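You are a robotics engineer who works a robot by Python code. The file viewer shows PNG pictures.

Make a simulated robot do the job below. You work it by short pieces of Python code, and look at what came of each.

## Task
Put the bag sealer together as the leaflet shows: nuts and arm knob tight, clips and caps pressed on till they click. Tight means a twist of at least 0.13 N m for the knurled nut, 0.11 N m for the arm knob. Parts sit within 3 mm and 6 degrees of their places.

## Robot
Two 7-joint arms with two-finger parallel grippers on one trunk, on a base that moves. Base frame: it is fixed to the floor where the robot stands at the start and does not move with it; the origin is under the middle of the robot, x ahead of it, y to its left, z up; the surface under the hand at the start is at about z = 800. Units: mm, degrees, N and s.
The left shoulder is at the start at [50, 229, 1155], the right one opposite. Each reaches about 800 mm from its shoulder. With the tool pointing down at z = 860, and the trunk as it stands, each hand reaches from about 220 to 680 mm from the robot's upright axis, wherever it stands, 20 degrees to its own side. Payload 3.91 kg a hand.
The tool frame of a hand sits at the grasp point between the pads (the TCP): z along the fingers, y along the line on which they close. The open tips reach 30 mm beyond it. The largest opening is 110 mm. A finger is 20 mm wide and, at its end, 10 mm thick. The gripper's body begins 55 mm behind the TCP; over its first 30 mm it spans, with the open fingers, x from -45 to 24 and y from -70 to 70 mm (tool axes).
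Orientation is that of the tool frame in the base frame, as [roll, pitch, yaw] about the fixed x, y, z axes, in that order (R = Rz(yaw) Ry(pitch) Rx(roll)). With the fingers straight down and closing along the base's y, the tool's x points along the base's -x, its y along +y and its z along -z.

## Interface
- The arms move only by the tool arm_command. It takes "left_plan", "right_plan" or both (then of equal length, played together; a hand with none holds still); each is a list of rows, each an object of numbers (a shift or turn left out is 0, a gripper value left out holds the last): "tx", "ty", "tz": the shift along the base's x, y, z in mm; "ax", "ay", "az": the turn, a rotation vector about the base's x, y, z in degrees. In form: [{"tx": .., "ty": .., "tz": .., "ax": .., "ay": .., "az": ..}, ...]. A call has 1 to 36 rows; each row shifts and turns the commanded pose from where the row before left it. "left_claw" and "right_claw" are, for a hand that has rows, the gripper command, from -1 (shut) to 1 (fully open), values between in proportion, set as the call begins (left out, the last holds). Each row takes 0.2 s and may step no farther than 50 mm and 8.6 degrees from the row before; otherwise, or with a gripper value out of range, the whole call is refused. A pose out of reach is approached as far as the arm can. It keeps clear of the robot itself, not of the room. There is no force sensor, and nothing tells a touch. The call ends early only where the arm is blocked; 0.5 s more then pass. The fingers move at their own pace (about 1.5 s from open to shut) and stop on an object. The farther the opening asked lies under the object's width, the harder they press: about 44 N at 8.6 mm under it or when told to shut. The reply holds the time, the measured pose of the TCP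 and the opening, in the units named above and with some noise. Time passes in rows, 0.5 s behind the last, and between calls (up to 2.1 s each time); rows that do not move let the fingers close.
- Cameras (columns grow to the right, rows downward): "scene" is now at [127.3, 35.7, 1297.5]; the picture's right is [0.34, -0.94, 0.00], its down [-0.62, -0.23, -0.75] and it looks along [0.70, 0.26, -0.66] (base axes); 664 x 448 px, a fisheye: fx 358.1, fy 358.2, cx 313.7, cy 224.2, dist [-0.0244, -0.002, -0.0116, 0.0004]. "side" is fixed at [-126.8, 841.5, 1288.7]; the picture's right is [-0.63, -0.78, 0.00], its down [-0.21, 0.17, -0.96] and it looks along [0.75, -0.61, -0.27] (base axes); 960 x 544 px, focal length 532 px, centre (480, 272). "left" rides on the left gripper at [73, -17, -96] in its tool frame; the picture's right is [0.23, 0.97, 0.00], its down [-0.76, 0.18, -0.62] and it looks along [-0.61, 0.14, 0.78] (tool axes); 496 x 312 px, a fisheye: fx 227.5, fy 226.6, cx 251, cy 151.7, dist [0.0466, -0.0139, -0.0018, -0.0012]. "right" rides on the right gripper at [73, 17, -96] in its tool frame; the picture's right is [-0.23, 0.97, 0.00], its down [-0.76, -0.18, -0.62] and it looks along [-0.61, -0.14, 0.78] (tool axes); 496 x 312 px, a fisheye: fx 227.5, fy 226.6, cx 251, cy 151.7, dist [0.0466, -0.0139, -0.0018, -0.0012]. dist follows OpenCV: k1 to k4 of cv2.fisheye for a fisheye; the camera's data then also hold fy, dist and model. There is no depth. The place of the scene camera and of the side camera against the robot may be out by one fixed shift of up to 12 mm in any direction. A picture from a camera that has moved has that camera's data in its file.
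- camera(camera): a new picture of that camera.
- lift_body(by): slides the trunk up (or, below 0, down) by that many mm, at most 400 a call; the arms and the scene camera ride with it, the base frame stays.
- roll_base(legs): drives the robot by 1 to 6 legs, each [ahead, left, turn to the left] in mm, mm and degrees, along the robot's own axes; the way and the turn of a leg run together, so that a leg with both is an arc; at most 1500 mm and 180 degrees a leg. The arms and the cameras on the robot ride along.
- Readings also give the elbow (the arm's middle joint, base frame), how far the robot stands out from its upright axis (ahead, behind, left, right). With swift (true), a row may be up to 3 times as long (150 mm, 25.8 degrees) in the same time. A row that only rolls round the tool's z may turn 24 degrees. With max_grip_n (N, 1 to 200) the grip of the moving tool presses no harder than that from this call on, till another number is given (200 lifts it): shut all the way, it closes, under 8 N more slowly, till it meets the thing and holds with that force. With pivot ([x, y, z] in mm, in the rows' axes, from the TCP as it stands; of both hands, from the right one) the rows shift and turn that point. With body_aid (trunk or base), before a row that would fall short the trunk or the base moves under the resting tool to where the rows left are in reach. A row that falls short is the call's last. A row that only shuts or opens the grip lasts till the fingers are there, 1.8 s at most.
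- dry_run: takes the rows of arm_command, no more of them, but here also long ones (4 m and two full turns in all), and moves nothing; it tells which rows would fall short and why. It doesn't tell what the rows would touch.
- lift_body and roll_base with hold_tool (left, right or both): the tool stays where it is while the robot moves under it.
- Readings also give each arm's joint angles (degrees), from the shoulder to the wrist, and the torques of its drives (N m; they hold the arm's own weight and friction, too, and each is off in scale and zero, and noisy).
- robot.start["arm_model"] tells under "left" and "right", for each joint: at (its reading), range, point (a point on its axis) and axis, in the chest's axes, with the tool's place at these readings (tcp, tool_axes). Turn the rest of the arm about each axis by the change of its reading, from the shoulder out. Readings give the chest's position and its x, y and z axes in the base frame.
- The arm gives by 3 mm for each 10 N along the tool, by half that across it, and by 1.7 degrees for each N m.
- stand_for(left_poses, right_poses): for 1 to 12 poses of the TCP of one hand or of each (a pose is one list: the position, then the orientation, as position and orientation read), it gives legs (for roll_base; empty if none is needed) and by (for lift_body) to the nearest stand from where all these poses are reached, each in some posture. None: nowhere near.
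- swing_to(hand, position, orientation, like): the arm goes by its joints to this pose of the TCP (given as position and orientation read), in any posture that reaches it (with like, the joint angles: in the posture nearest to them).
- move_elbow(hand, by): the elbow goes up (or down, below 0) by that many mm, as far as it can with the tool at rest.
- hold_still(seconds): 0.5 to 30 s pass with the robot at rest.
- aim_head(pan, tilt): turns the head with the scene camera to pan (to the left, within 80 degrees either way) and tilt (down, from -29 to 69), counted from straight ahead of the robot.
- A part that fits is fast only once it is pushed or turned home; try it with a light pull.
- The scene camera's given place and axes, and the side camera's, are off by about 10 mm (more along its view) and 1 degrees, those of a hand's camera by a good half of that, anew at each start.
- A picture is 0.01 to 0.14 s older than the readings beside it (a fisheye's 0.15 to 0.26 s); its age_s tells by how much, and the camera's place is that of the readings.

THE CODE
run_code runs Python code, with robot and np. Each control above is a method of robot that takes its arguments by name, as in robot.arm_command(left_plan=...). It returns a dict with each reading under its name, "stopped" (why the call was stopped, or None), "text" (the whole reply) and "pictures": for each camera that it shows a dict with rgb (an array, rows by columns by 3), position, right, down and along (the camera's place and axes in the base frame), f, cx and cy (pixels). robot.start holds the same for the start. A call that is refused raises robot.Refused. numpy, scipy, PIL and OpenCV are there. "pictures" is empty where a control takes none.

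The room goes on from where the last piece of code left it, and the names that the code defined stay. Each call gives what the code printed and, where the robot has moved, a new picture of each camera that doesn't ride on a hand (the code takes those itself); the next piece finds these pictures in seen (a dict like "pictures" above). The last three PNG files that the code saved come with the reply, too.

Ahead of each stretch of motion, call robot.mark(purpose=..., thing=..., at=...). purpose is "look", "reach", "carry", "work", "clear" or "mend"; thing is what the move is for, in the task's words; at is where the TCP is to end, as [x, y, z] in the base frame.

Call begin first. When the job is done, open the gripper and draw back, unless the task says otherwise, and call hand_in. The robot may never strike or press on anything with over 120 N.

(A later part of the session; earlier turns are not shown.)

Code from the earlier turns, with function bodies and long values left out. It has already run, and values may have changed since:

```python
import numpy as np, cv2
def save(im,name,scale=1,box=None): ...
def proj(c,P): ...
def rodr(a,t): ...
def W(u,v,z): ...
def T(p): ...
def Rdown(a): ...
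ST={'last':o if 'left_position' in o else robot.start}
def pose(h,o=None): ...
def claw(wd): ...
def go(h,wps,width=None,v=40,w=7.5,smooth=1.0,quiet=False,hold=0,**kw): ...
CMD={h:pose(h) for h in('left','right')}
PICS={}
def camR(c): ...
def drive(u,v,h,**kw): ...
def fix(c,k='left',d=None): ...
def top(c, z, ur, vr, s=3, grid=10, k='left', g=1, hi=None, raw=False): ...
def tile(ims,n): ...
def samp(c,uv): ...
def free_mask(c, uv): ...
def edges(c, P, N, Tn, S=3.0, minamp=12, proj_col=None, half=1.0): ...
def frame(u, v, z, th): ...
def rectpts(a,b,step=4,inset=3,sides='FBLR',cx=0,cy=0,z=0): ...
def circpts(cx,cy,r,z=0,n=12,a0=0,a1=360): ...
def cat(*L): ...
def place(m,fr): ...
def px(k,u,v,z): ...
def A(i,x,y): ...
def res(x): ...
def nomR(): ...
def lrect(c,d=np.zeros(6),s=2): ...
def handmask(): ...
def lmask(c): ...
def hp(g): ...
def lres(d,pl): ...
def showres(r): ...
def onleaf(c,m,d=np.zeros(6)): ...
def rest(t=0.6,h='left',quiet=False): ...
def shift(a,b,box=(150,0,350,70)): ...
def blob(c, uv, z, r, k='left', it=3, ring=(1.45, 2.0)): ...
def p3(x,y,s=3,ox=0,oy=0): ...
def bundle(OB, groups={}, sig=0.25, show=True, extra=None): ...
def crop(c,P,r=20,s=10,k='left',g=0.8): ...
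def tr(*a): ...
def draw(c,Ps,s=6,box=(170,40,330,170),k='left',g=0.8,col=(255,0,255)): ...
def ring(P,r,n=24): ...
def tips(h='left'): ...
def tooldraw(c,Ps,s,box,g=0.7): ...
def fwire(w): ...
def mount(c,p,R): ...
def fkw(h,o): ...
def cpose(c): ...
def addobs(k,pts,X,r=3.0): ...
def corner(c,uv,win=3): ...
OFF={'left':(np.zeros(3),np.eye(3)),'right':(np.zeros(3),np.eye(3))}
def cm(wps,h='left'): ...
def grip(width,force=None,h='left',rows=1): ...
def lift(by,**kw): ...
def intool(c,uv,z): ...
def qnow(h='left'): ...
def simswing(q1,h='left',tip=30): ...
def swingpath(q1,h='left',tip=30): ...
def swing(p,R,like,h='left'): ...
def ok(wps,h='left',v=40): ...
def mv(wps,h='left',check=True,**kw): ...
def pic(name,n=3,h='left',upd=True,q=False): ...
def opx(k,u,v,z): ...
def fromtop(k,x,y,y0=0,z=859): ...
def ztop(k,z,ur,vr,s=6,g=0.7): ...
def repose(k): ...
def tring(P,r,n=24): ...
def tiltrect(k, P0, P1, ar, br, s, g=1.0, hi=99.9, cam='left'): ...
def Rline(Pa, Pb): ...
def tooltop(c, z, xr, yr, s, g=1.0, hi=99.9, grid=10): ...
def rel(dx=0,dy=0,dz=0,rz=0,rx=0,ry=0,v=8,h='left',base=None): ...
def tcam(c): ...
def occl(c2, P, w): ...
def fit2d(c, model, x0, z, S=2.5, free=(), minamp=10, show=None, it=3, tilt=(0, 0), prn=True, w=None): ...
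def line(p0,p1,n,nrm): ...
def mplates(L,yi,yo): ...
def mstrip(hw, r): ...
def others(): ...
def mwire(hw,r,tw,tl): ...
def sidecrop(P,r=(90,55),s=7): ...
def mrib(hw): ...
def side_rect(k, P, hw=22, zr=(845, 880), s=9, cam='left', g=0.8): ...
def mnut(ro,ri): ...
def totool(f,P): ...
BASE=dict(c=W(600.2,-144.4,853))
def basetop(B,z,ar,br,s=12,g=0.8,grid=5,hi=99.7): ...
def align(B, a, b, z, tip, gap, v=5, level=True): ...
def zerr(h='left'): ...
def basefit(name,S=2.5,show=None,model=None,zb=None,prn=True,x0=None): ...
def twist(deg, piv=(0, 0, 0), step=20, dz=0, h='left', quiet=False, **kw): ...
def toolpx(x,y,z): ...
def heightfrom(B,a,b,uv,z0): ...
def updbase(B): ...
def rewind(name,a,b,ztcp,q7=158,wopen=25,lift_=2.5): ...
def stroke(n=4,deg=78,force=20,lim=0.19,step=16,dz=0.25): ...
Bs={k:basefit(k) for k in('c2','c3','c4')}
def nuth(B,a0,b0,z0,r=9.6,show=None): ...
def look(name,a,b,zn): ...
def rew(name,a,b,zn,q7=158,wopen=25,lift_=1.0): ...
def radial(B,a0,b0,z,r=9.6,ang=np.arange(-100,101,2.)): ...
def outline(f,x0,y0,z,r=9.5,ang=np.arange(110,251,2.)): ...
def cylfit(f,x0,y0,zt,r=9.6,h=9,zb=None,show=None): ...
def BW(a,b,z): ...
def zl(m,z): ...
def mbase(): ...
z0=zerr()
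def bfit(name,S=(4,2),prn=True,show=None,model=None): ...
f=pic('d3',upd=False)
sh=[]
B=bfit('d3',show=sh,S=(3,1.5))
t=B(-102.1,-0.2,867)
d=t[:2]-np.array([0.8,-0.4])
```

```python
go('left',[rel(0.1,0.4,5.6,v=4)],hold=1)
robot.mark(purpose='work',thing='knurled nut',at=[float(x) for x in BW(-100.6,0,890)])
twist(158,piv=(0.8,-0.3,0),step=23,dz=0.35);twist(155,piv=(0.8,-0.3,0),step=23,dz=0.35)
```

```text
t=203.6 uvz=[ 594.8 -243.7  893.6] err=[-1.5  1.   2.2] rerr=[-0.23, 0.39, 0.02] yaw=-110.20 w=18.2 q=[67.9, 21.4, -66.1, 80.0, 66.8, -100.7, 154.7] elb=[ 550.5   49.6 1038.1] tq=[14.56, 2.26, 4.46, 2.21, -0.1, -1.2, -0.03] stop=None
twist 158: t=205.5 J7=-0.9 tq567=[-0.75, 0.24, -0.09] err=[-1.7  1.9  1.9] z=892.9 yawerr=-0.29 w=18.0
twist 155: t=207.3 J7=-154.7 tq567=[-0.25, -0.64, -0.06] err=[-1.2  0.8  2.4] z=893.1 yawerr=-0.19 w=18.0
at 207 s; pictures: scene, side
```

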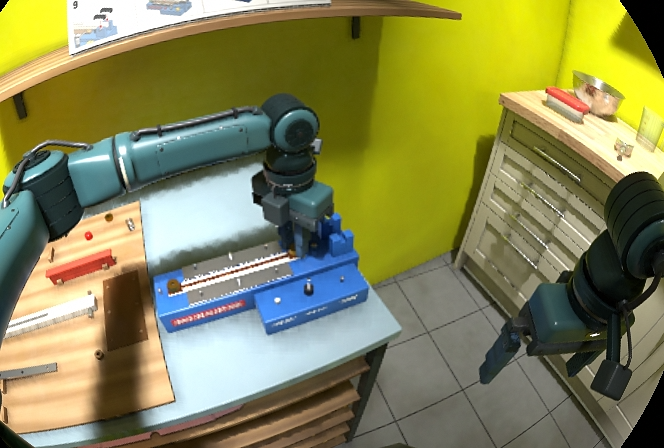

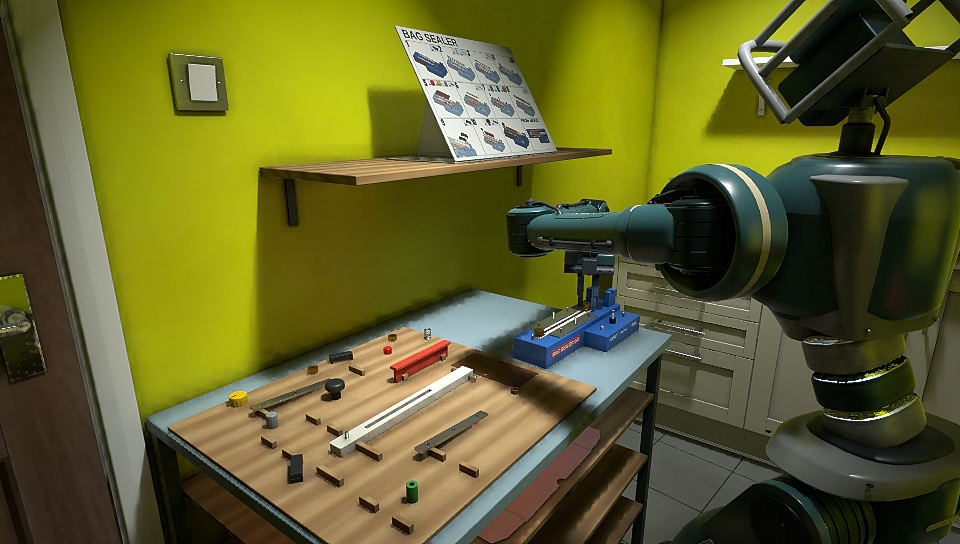

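```python
def unwind(q7=157,wopen=26,dz=0.0,settle=True,h='left'):
    p,R=CMD[h];deg=q7-qnow(h)[6];n=int(np.ceil(abs(deg)/23.5));ax=-R[:,2]*deg/n
    rows=[dict(tz=float(dz) if dz else 0.01),dict(tz=-0.01 if not dz else 0.0)]+[dict(ax=float(ax[0]),ay=float(ax[1]),az=float(ax[2]))]*n
    o=robot.arm_command(**{h+'_plan':rows,h+'_claw':claw(wopen)});ST['last']=o
    if o['stopped']: print('!!',o['text'])
    CMD[h]=(p+[0,0,dz],rodr(R[:,2],np.radians(-deg))@R)
    if settle: go(h,[],hold=1,quiet=True)
def nutpos(name,ztop,x0=(0,0),r=9.6,ri=2.9,show=None,S=3):
    f=pic(name,upd=False,q=True);zt=(cpose(f)[0][2]+pose('left')[0][2])/2-ztop
    x=fit2d(f,lambda:cat(circpts(0,0,r,n=36,a0=70,a1=290),circpts(0,0,ri,n=12)),[x0[0],x0[1],0],zt,S=S,minamp=4,show=show,prn=False)
    print(f'  [{name}] nut in tool',x[:2].round(2).tolist(),'z',round(zt,1),'tcp z',pose('left')[0][2],'zerr',round(zerr(),1));return x[:2],zt
unwind(dz=0.0)
sh=[];x,zt=nutpos('d4',870.3,show=sh)
save(tooldraw(PICS['d4'],sh[0],6,(170,50,330,170)),'a.png')
```

```text
[d4] nut in tool [2.14, -1.47] z 22.6 tcp z 893.2 zerr 2.5
at 211 s; pictures: scene, side, a.png
```

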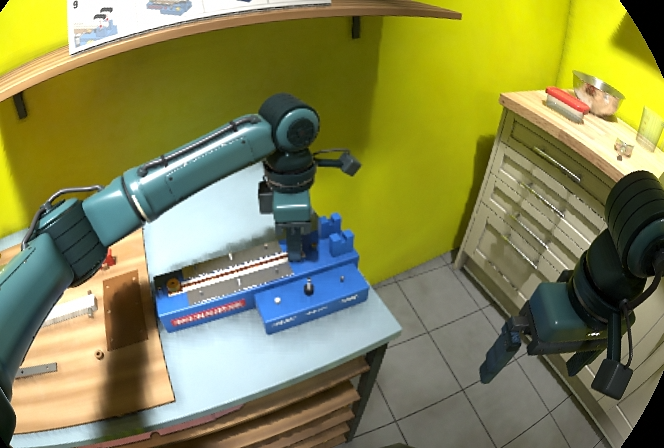

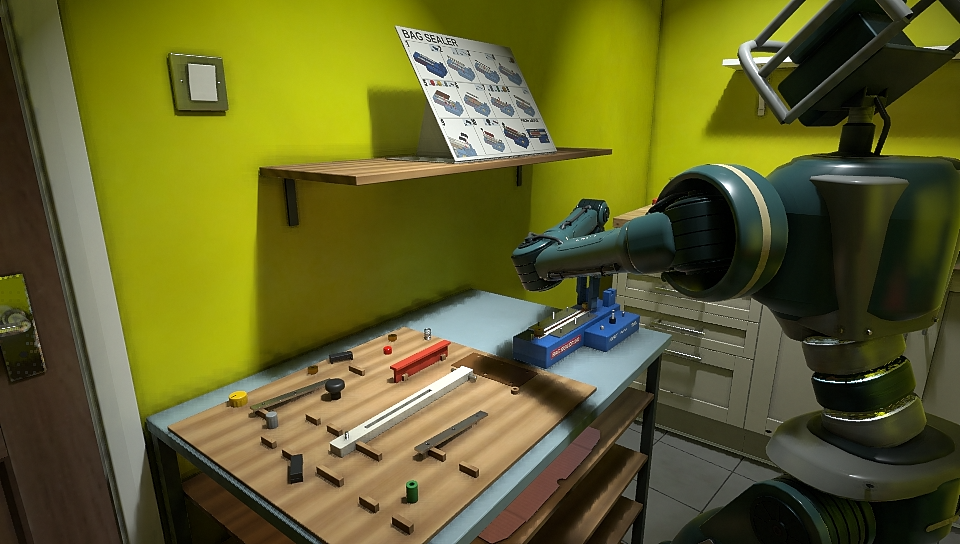

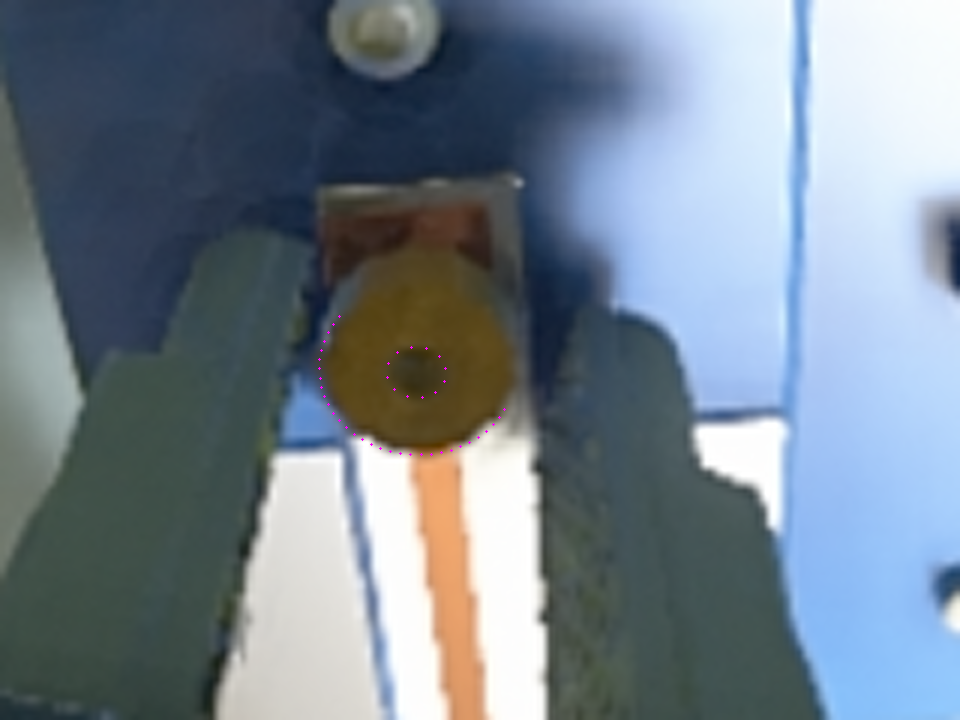

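```python
def centre(x,dz=0,thr=0.6):
    if np.hypot(*x)>thr or abs(dz)>0.5: go('left',[rel(x[0],x[1],dz)],quiet=True)
def runstroke(force=18,deg=313,parts=1,dz=0.6):
    go('left',[],width=0,hold=1,max_grip_n=force,quiet=True);print('  grip w',ST['last']['left_width'])
    for i in range(parts): tq=twist(deg/parts,step=23,dz=dz/parts)
    return tq
centre(x,2.5)
for i,zt_ in enumerate((869.6,868.9,868.2)):
    runstroke();unwind()
    x,zt=nutpos(f'd{5+i}',zt_)
    if i<2: centre(x,max(0,pose('left')[0][2]-890.5))
```

```text
grip w 18.0
twist 313.0: t=216.3 J7=-155.8 tq567=[0.77, 0.0, -0.11] err=[-2.3  2.2  2.2] z=889.8 yawerr=0.01 w=18.0
  [d5] nut in tool [-0.06, 0.09] z 20.6 tcp z 890.3 zerr 2.7
  grip w 17.9
twist 313.0: t=224.9 J7=-156.5 tq567=[0.19, 0.89, -0.06] err=[-1.   1.5  1.5] z=888.5 yawerr=-0.19 w=17.9
  [d6] nut in tool [0.52, 0.31] z 21.8 tcp z 890.4 zerr 3.4
  grip w 18.1
twist 313.0: t=233.8 J7=-155.9 tq567=[0.79, -0.63, -0.09] err=[-0.2  1.9  3.6] z=890.0 yawerr=0.01 w=18.1
  [d7] nut in tool [-1.42, -0.65] z 22.7 tcp z 891.0 zerr 4.6
at 238 s; pictures: scene, side
```

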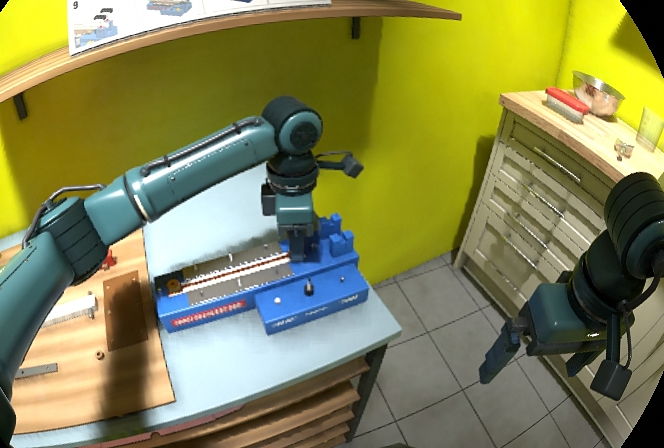

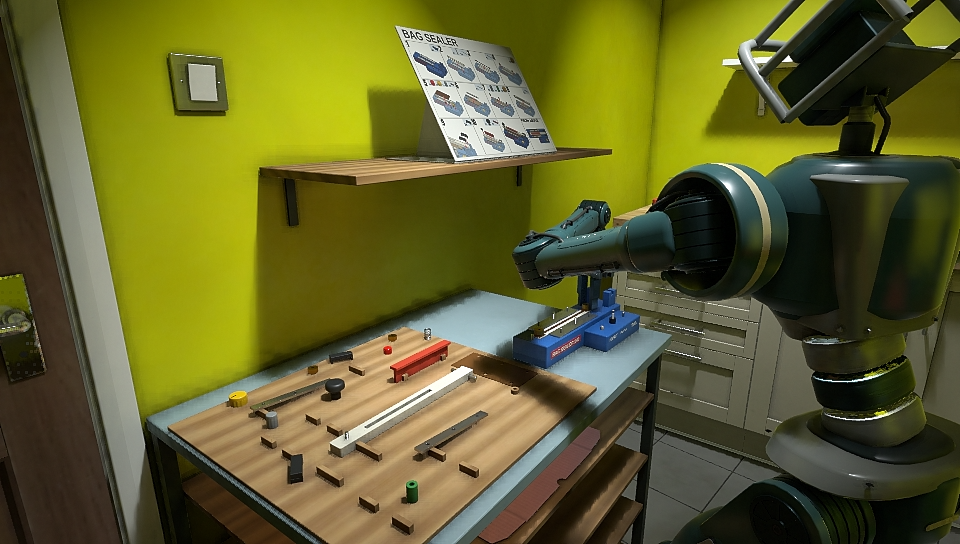

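```python
def mbaseR(): return cat(mbase(),circpts(-133.0,0,4.9,z=6.5,n=16))
ims=[]
for k in('d4','d5','d6','d7'):
    updbase(Bs['c7']);B=bfit(k,S=(3,1.5),model=mbaseR,prn=False);print(k,nuth(B,-100.6,0,869))
    ims.append(basetop(B,855.2,(-142,-70),(-30,16),s=10))
save(tile(ims,2),'a.png')
```

```text
[d4] base centre [596.9, -143.33, 855.2] turn vs table 1.04
  [d4] base centre [596.93, -143.29, 855.2] turn vs table 1.13
d4 (np.float64(865.6263113335398), array([-0.1, -0.6, -0. ]))
  [d5] base centre [596.38, -145.41, 855.2] turn vs table 0.49
  [d5] base centre [596.95, -145.38, 855.2] turn vs table 0.8
d5 (np.float64(869.527801914953), array([0. , 0.1, 0. ]))
  [d6] base centre [596.9, -144.63, 855.2] turn vs table 0.93
  [d6] base centre [596.97, -144.76, 855.2] turn vs table 0.96
d6 (np.float64(867.9399627391857), array([-0., -0., -0.]))
  [d7] base centre [601.69, -144.16, 855.2] turn vs table 2.59
  [d7] base centre [601.73, -143.3, 855.2] turn vs table 2.59
d7 (np.float64(869.8991594532855), array([-0.1, -1.5,  0. ]))
at 238 s; pictures: a.png
```

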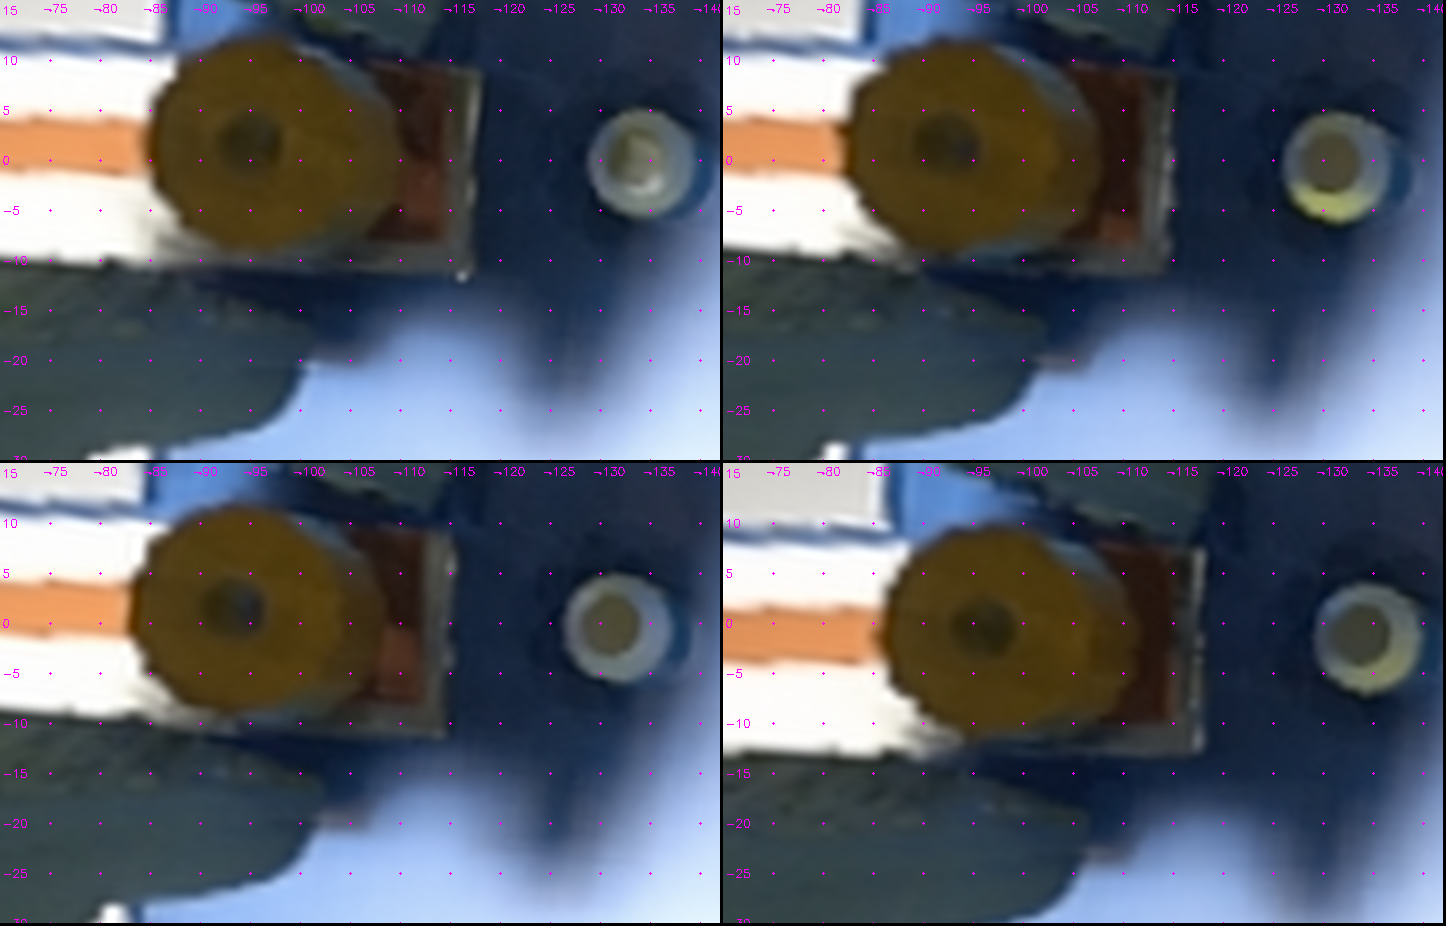

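```python
def recmd(h='left'):
    p,R=CMD[h];pm=pose(h)[0];CMD[h]=(np.array([p[0],p[1],pm[2]]),R)
recmd();updbase(Bs['c7'])
centre(x,1.5)
runstroke(force=28,parts=2,deg=312,dz=0)
```

```text
grip w 17.9
twist 156.0: t=241.3 J7=0.2 tq567=[-0.22, 0.99, -0.07] err=[-1.9  3.7 -1.7] z=887.8 yawerr=-0.49 w=17.6
twist 156.0: t=243.3 J7=-154.9 tq567=[-0.31, -0.75, -0.25] err=[-3.7  2.1  0.2] z=889.7 yawerr=0.01 w=18.1
at 243 s; pictures: scene, side
```

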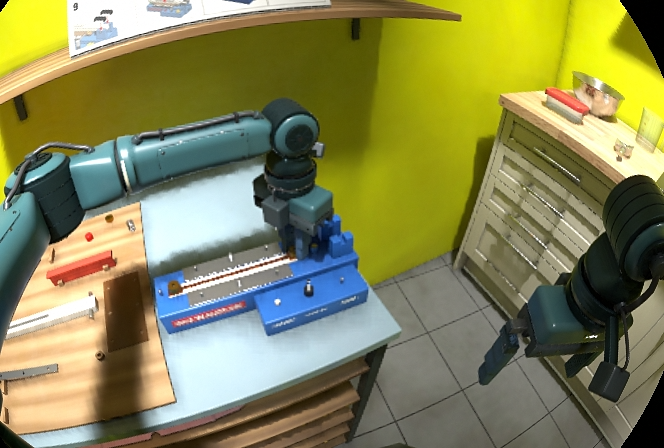

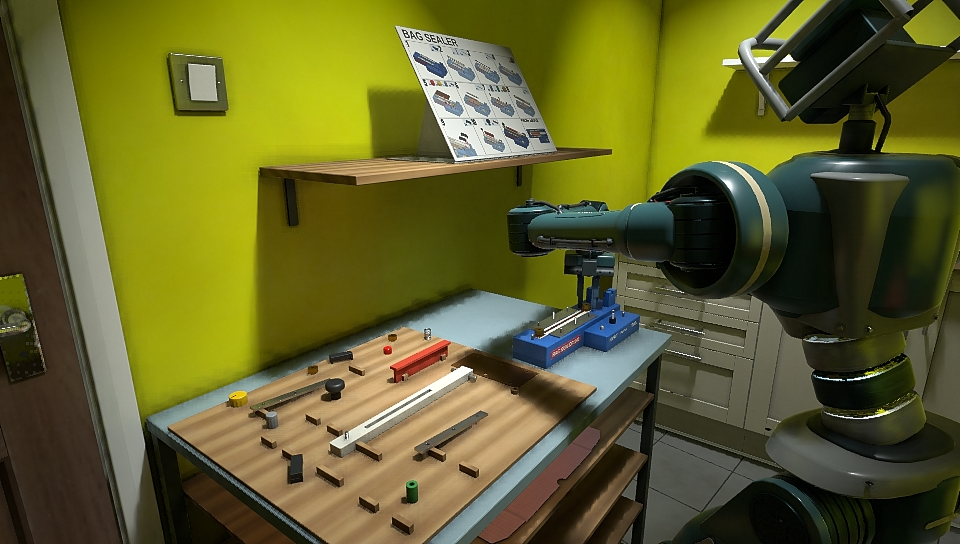

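```python
unwind(q7=45)
f=pic('d8',upd=False);updbase(Bs['c7']);B=bfit('d8');z,res=nuth(B,-100.6,0,867.5);t=B(-100.6,0,z);print(z,res,t)
save(basetop(B,867.3,(-130,-60),(-30,30),s=10),'a.png')
```

```text
[d8] uvz=[597.37, -247.15, 888.49] yaw=136.28 lean(u,v)=[0.28, 0.49] off=[ 0.4 -0.4 -1. ] cam-read=[ 1.4 -1.2  0.4]
  [d8] base centre [600.11, -145.94, 855.2] turn vs table 2.84
fit [67.8, 74.55, 49.02] +- [0.08, 0.1, 0.03] n 125 med px 0.16
  [d8] base centre [600.05, -146.12, 855.2] turn vs table 2.74
865.5687119654744 [0.1 0.6 0. ] [ 1.9 -1.3 22.9]
at 247 s; pictures: scene, side, a.png
```

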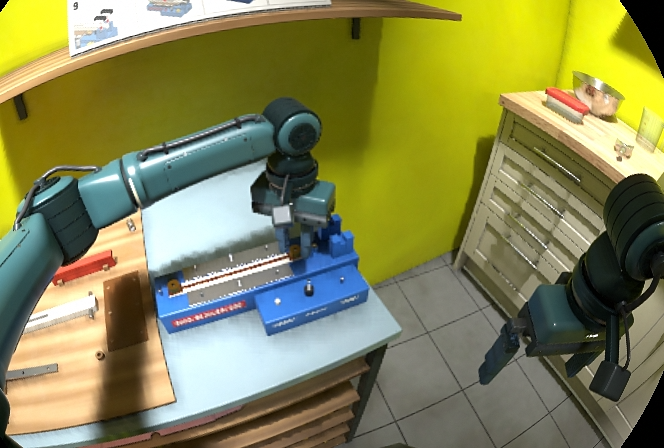

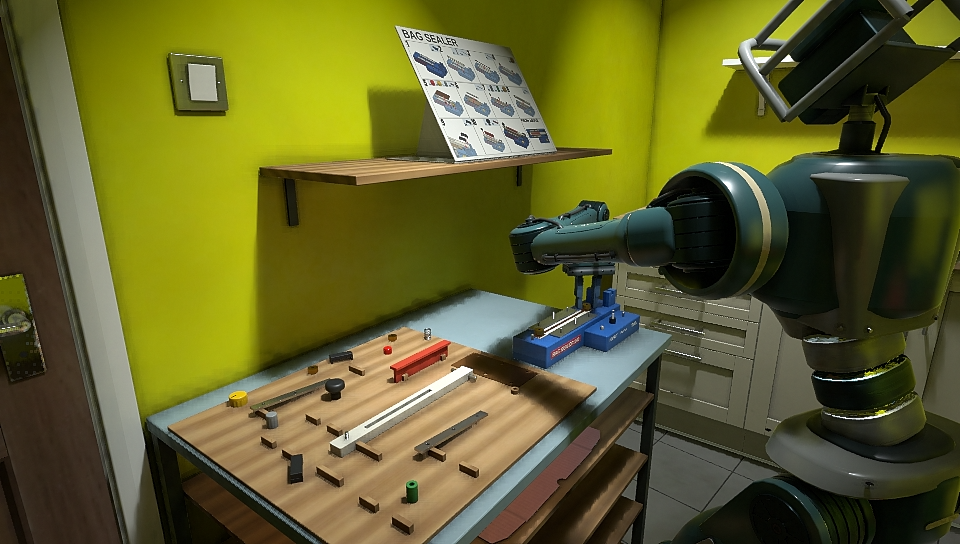

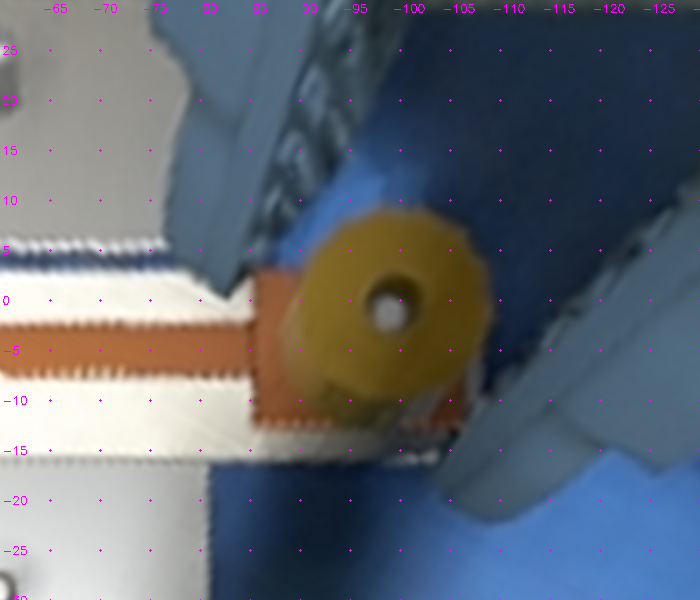

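```python
t=B(-99.7,0,866.7);print(t);centre(t[:2])
go('left',[],width=0,hold=1,max_grip_n=40,quiet=True);print(ST['last']['left_width'])
twist(42,step=21)
```

```text
[ 2.5 -0.6 21.8]
18.6
twist 42: t=248.6 J7=3.1 tq567=[1.02, 0.11, -0.44] err=[-0.5  3.1 -0.8] z=888.7 yawerr=0.41 w=18.6
at 249 s; pictures: scene, side
```

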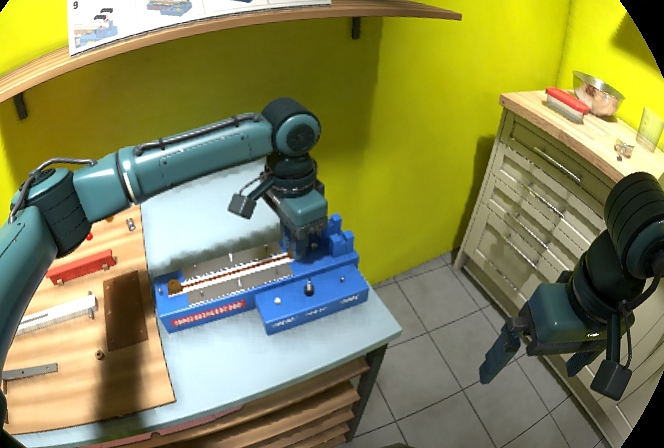

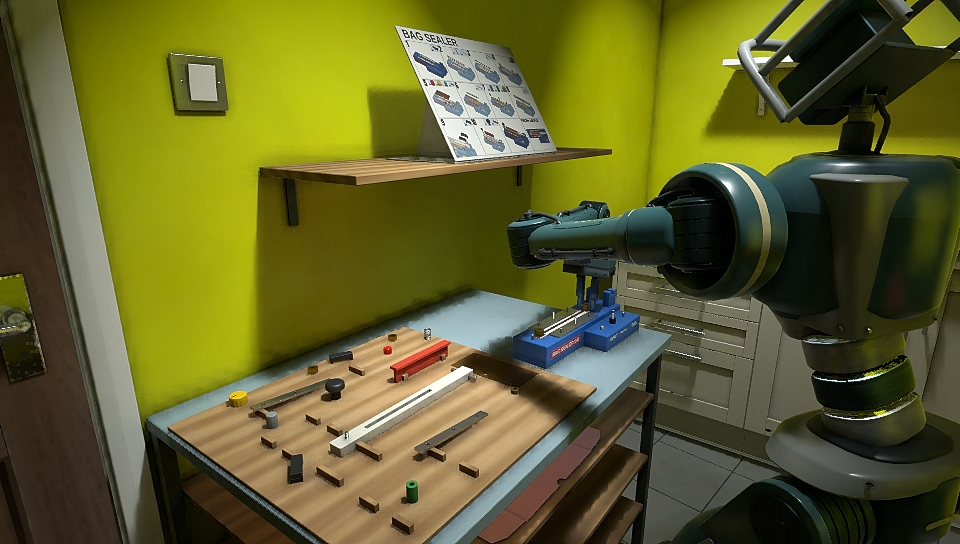

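```python
def views(P,margin=5):
    out=[]
    for k,f in PICS.items():
        c=fix(f);uv=proj(c,P)[0];d=P-c['position']
        if 10<uv[0]<486 and margin<uv[1]<143+(uv[0]-60)*0.17 and d@c['along']>0 and np.hypot(uv[0]-251,uv[1]-152)<245: out.append((round(np.linalg.norm(d)),k,round(np.degrees(np.arctan2(-d[2],np.hypot(d[0],d[1])))),T(c['position']).round().tolist()))
    return sorted(out)
for x in views(W(650,115,815))[:14]: print(x)
ks=[x[1] for x in views(W(650,115,815))[:6]]
ims=[]
for k in ks:
    im=top(PICS[k],809,(555,730),(10,160),3.5,10,g=0.8,hi=99.5);cv2.putText(im,k,(450,600),0,0.6,(255,0,0),2);ims.append(im)
save(tile(ims,3),'a.png')
```

```text
(227, 'c3', 50, [556.0, 4.0, 990.0])
(250, 'f2', 51, [494.0, 109.0, 1010.0])
(272, 'n9', 40, [643.0, -94.0, 988.0])
(283, 'f6', 56, [491.0, 111.0, 1049.0])
(303, 'f1', 67, [534.0, 135.0, 1094.0])
(434, 'u3', 23, [464.0, -238.0, 986.0])
(434, 'u4', 23, [464.0, -238.0, 985.0])
(440, 'u2', 25, [463.0, -238.0, 1001.0])
(447, 'u1', 28, [459.0, -229.0, 1027.0])
at 249 s; pictures: a.png
```

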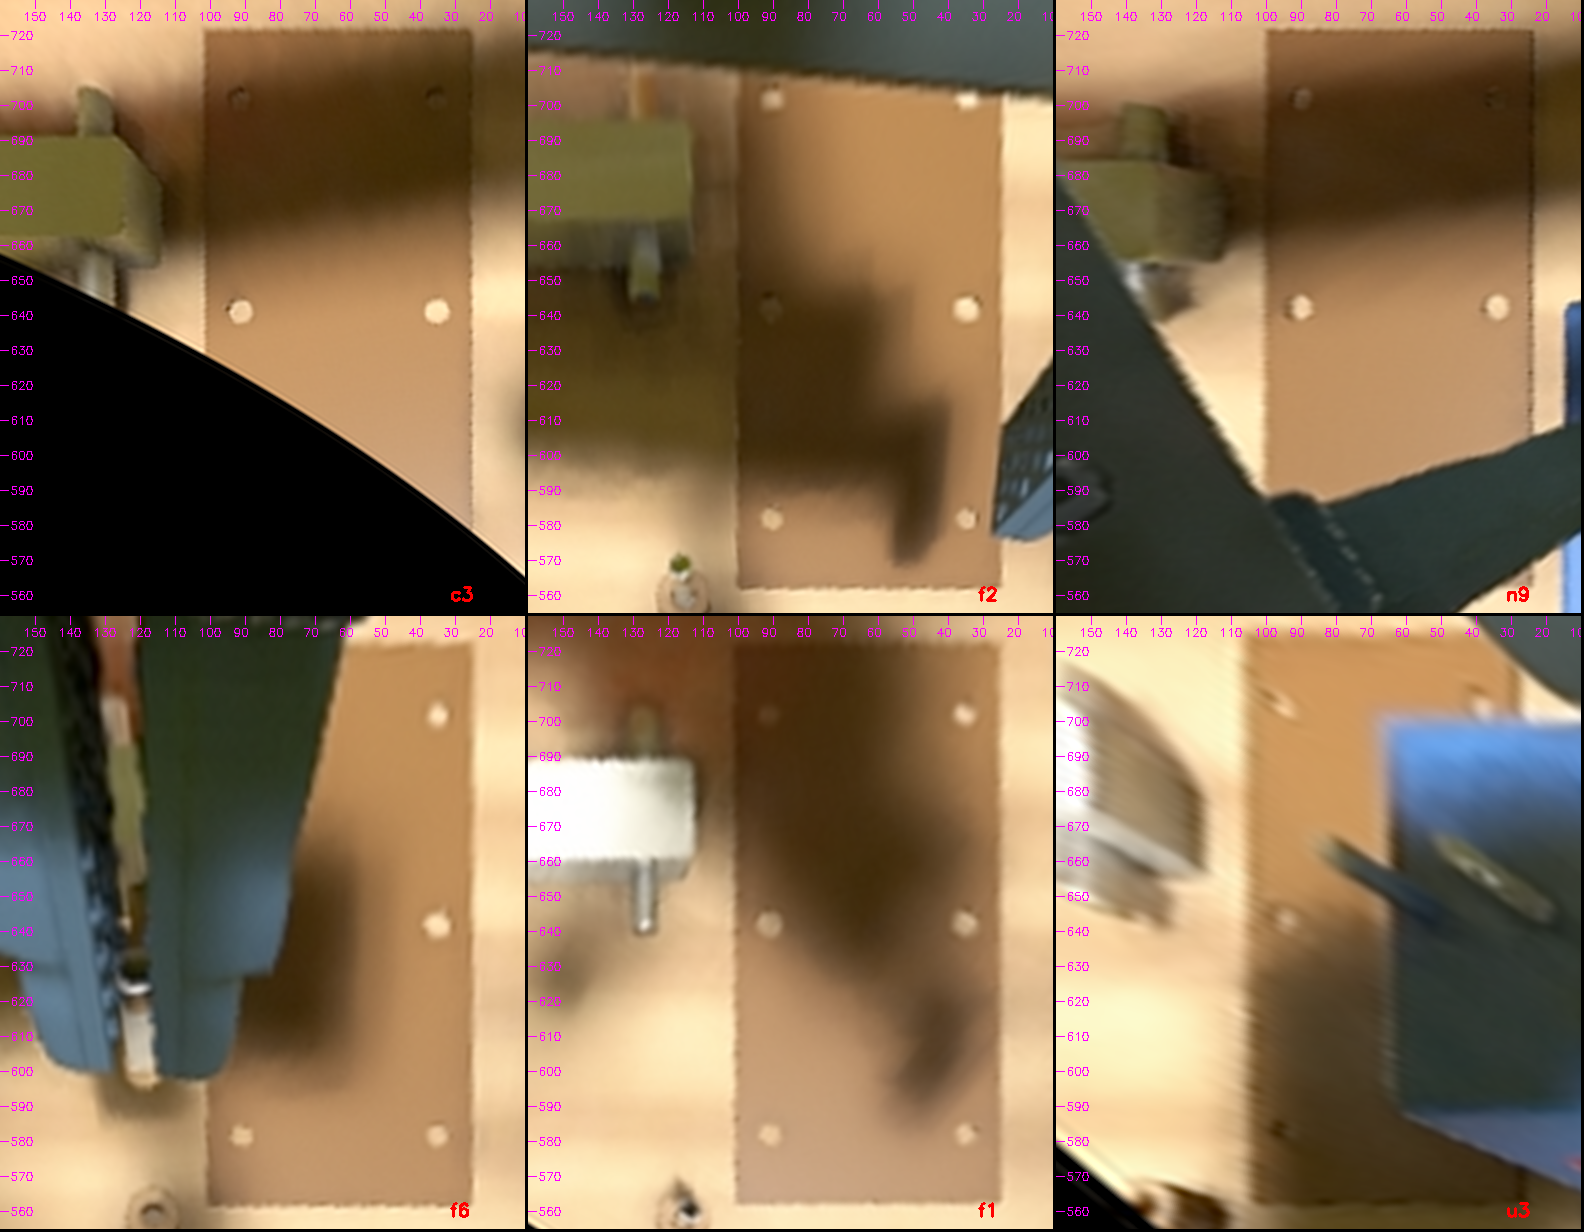

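```python
def sync(h='left'):
    # re-base the tracked command on the measured position
    CMD[h]=(pose(h)[0].copy(),CMD[h][1]);OFF[h]=(W(0.3,-0.8,0.2),np.eye(3))
robot.mark(purpose='clear',thing='knurled nut',at=[float(x) for x in BW(-100.6,0,920)])
go('left',[],width=30,hold=1,quiet=True);sync()
robot.mark(purpose='reach',thing='cloth',at=[float(x) for x in W(642,62.8,838.3)])
mv([(BW(-100,0,915),None,25),(W(600,-210,925),Rdown(105)),(W(638,40,915),Rdown(177)),(W(642,62.8,895),Rdown(180),25),(W(642,62.8,866),Rdown(180),20)],width=84,hold=3)
f=pic('e1')
def mcloth(): return cat(line((-74,38),(74,38),40,(0,1)),line((-74,-38),(74,-38),40,(0,-1)),line((80,-34),(80,34),24,(1,0)),line((-80,-34),(-80,34),24,(-1,0)),*[circpts(x,y,3.3 if x==0 else 2.8,n=10) for x in(-60,0,60) for y in(-28,28)])
p,R=cpose(f);t=R.T@(W(642,62.8,809)-p);print(t);sh=[]
x=fit2d(f,mcloth,[t[0],t[1],0],t[2],S=3,minamp=5,show=sh)
save(tooldraw(f,sh[0],3,(0,0,496,312)),'a.png')
```

```text
t=253.6 uvz=[639.4  64.4 866.7] err=[-2.3  0.8  0.9] rerr=[-0.2, 0.2, -0.3] yaw=179.70 w=84.2 q=[61.1, 76.7, -72.6, 108.8, 80.6, -81.9, 64.4] elb=[ 496.7  324.8 1105.4] tq=[8.2, 6.77, 5.16, 1.17, 0.05, -0.05, -0.03] stop=None
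[e1] uvz=[640.83, 64.11, 866.54] yaw=179.81 lean(u,v)=[-0.09, -0.03] off=[-0.9  0.5  0.7] cam-read=[ 2.6  0.4 -0.5]
[-1.3 -1.3 57.5]
fit [-0.64, -0.84, -0.29] +- [0.06, 0.03, 0.04] n 153 med px 0.16
at 254 s; pictures: scene, side, a.png
```

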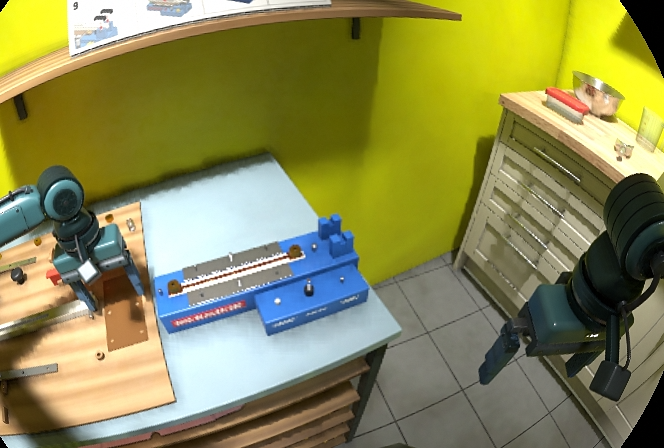

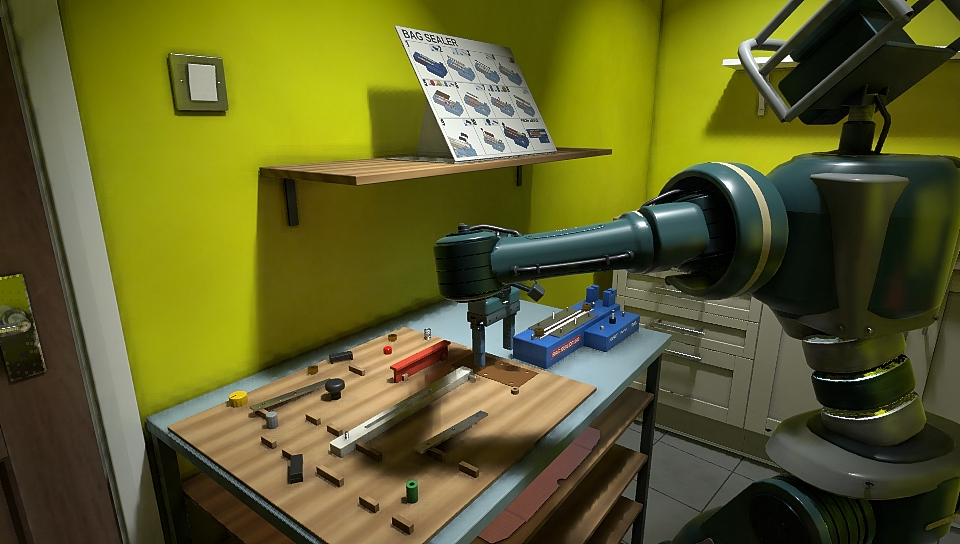

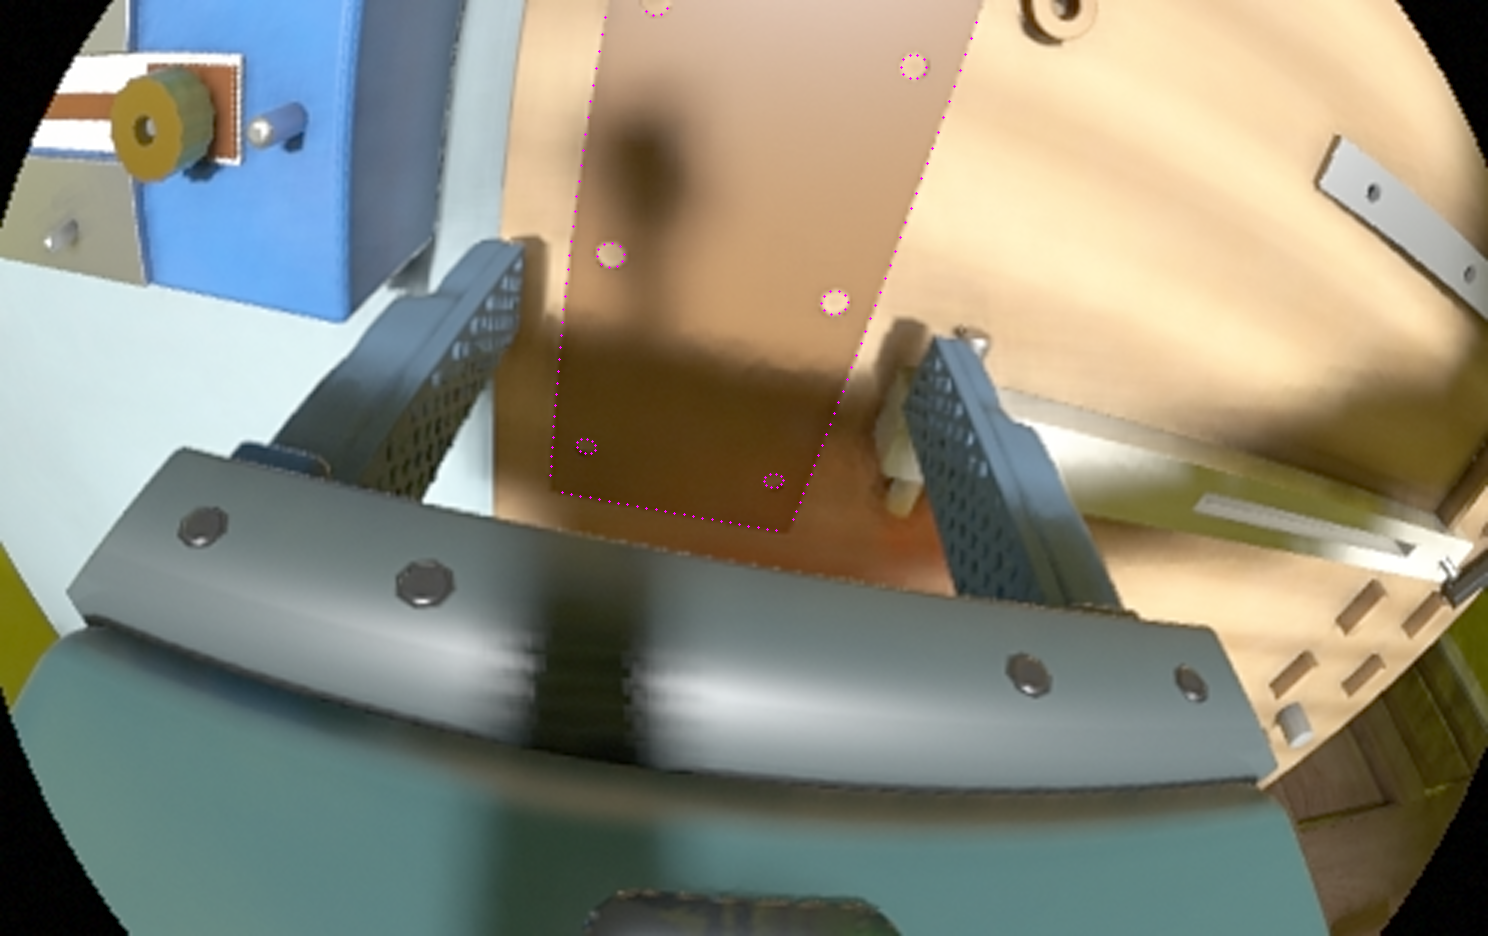

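```python
z0=zerr()
go('left',[rel(-0.3,-0.85,24,rz=-0.29,v=16),rel(-0.3,-0.85,29.2,rz=-0.29,v=3)],hold=2);print('push',zerr()-z0)
```

```text
t=255.1 uvz=[642.   63.1 838.4] err=[-0.   0.3  1.8] rerr=[-0.0, 0.2, -0.09] yaw=-179.80 w=84.2 q=[58.4, 75.0, -74.0, 106.6, 78.3, -78.4, 64.8] elb=[ 498.9  319.3 1097.1] tq=[8.27, 6.73, 5.29, 1.55, 0.02, -0.03, 0.02] stop=None
push 0.8999999999999773
at 255 s; pictures: scene, side
```

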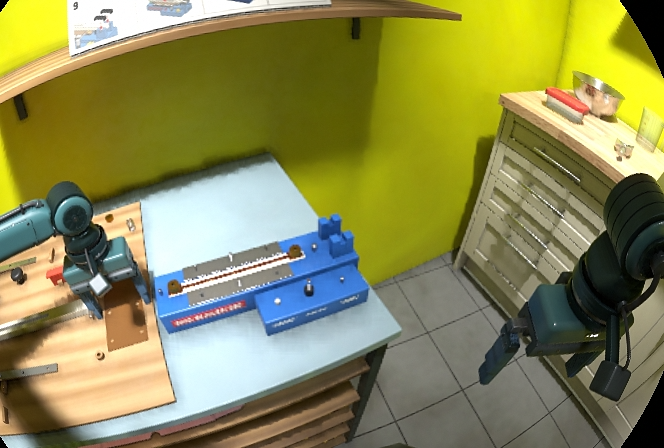

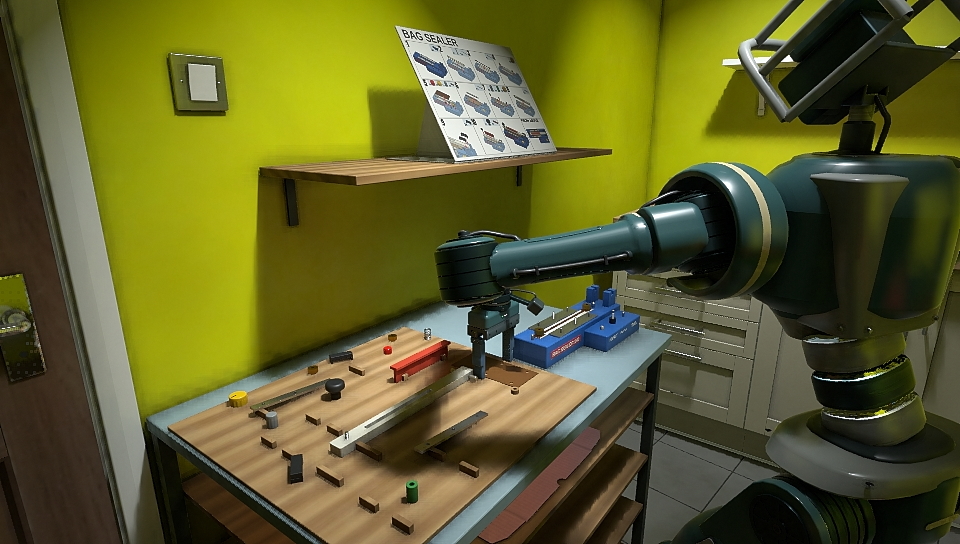

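```python
go('left',[rel(0,0,0.9,v=3)],quiet=True)
go('left',[],width=0,hold=1,max_grip_n=20)
robot.mark(purpose='carry',thing='cloth',at=[float(x) for x in BW(0,0,886)])
go('left',[rel(0,0,-14,v=5)],hold=2)
f=pic('e2',upd=False);sh=[]
x=fit2d(f,mcloth,[0,0,0],29.3,S=3,minamp=5,show=sh)
save(tooldraw(f,sh[0],3,(0,0,496,312)),'a.png')
```

```text
t=256.5 uvz=[640.6  62.7 837.9] err=[-1.4 -0.1  2.2] rerr=[-0.0, 0.3, -0.09] yaw=-179.80 w=75.6 q=[58.2, 75.0, -74.0, 106.7, 78.3, -78.4, 64.8] elb=[ 498.9  319.3 1097.1] tq=[7.76, 5.52, 4.68, 1.07, 0.2, -0.15, -0.05] stop=None
t=258.5 uvz=[642.3  62.7 850.7] err=[ 0.3 -0.1  1. ] rerr=[0.2, 0.4, -0.19] yaw=-179.90 w=75.6 q=[59.3, 75.4, -73.0, 107.3, 79.2, -80.4, 64.8] elb=[ 499.8  320.4 1097. ] tq=[8.29, 6.88, 5.28, 1.39, 0.14, 0.07, -0.04] stop=None
[e2] uvz=[642.29, 62.24, 851.03] yaw=-179.70 lean(u,v)=[-0.4, 0.22] off=[ 0.3 -0.5  1.3] cam-read=[-0.3  0.1  0.5]
fit [0.28, -0.12, 0.01] +- [0.06, 0.04, 0.05] n 74 med px 0.15
at 258 s; pictures: scene, side, a.png
```

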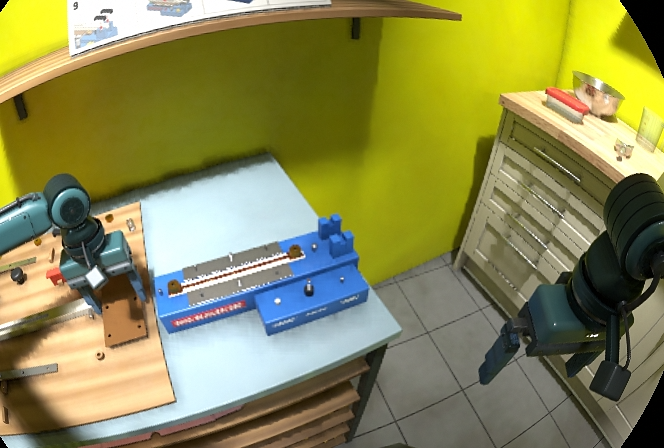

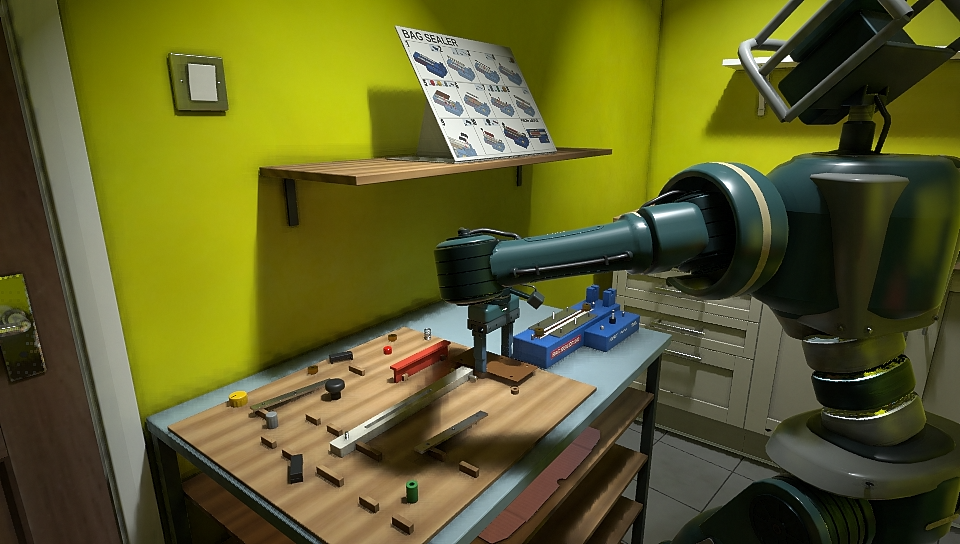

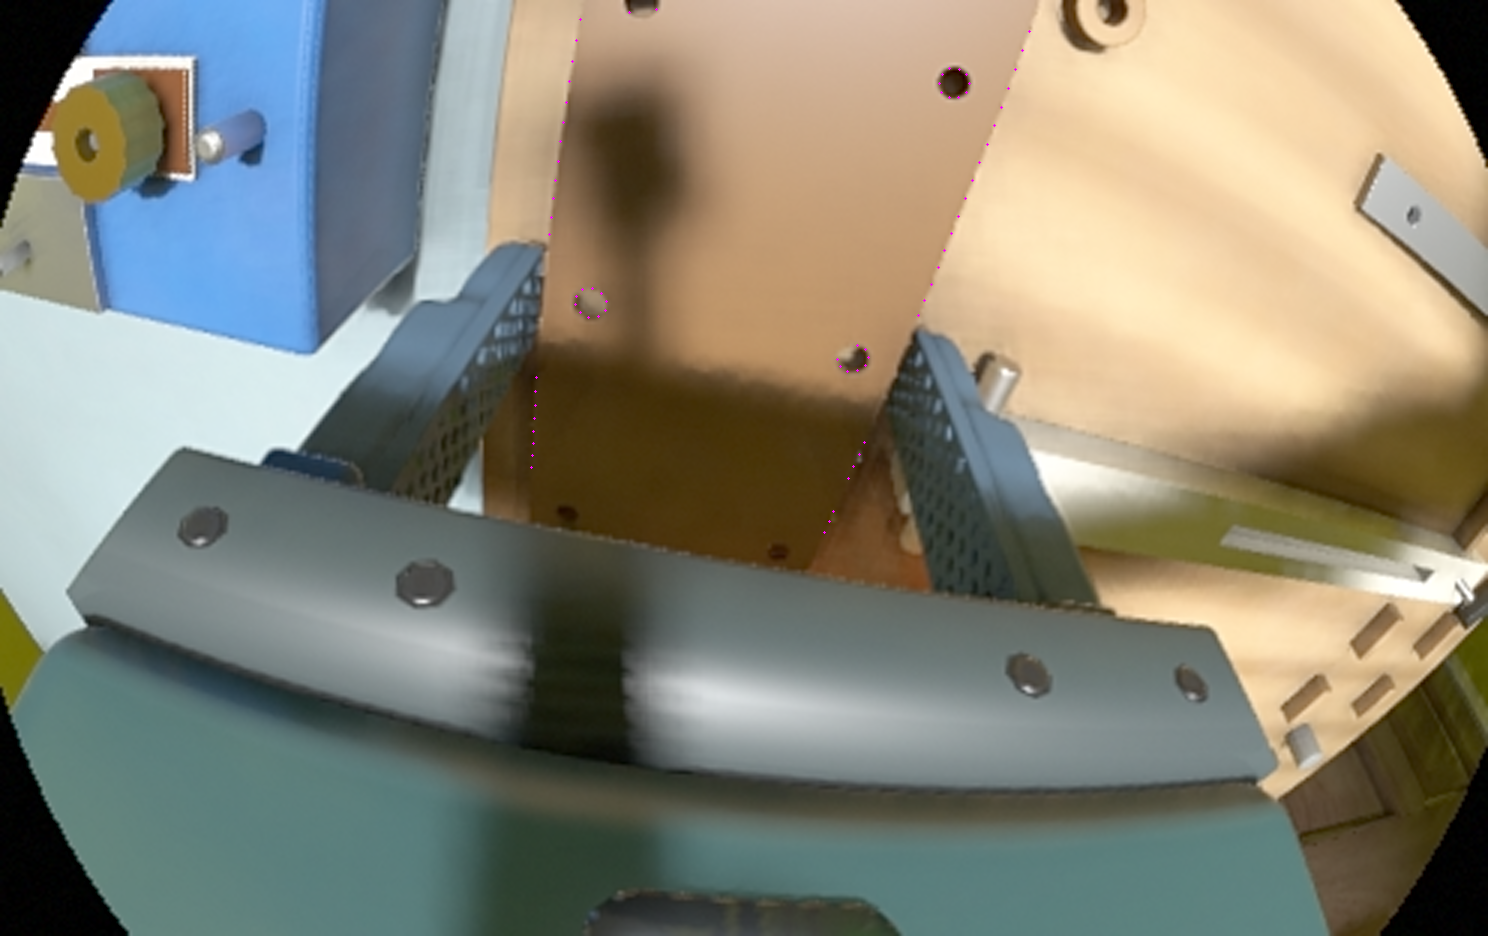

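```python
updbase(Bs['d8']);print(T(BASE['c']),BASE['th'])
def camB(B):
    o=B(0,0,0);M=np.c_[B(1,0,0)-o,B(0,1,0)-o,B(0,0,1)-o];return np.linalg.solve(M,tcam(B.f)['position']-o)
ks=['u1','u2','c2','c10','d8','c11']
for k in ks: print(k,camB(Bs[k]).round(1))
ims=[]
for k in ks:
    im=basetop(Bs[k],840.4,(-190,-5),(-110,-35),s=4.6,grid=10);cv2.putText(im,k,(800,335),0,0.6,(255,0,0),2);ims.append(im)
save(tile(ims,2),'a.png')
```

```text
[ 600.  -146.1  855.2] 2.738884990488272
u1 [ -84.7 -139.2 1027.1]
u2 [ -94.9 -136.5 1001.3]
c2 [ 53.5  44.7 989.1]
c10 [ 52.7 -47.6 985.1]
d8 [-66.3 -55.3 984.3]
c11 [ 50.7 -43.8 984.9]
at 258 s; pictures: a.png
```

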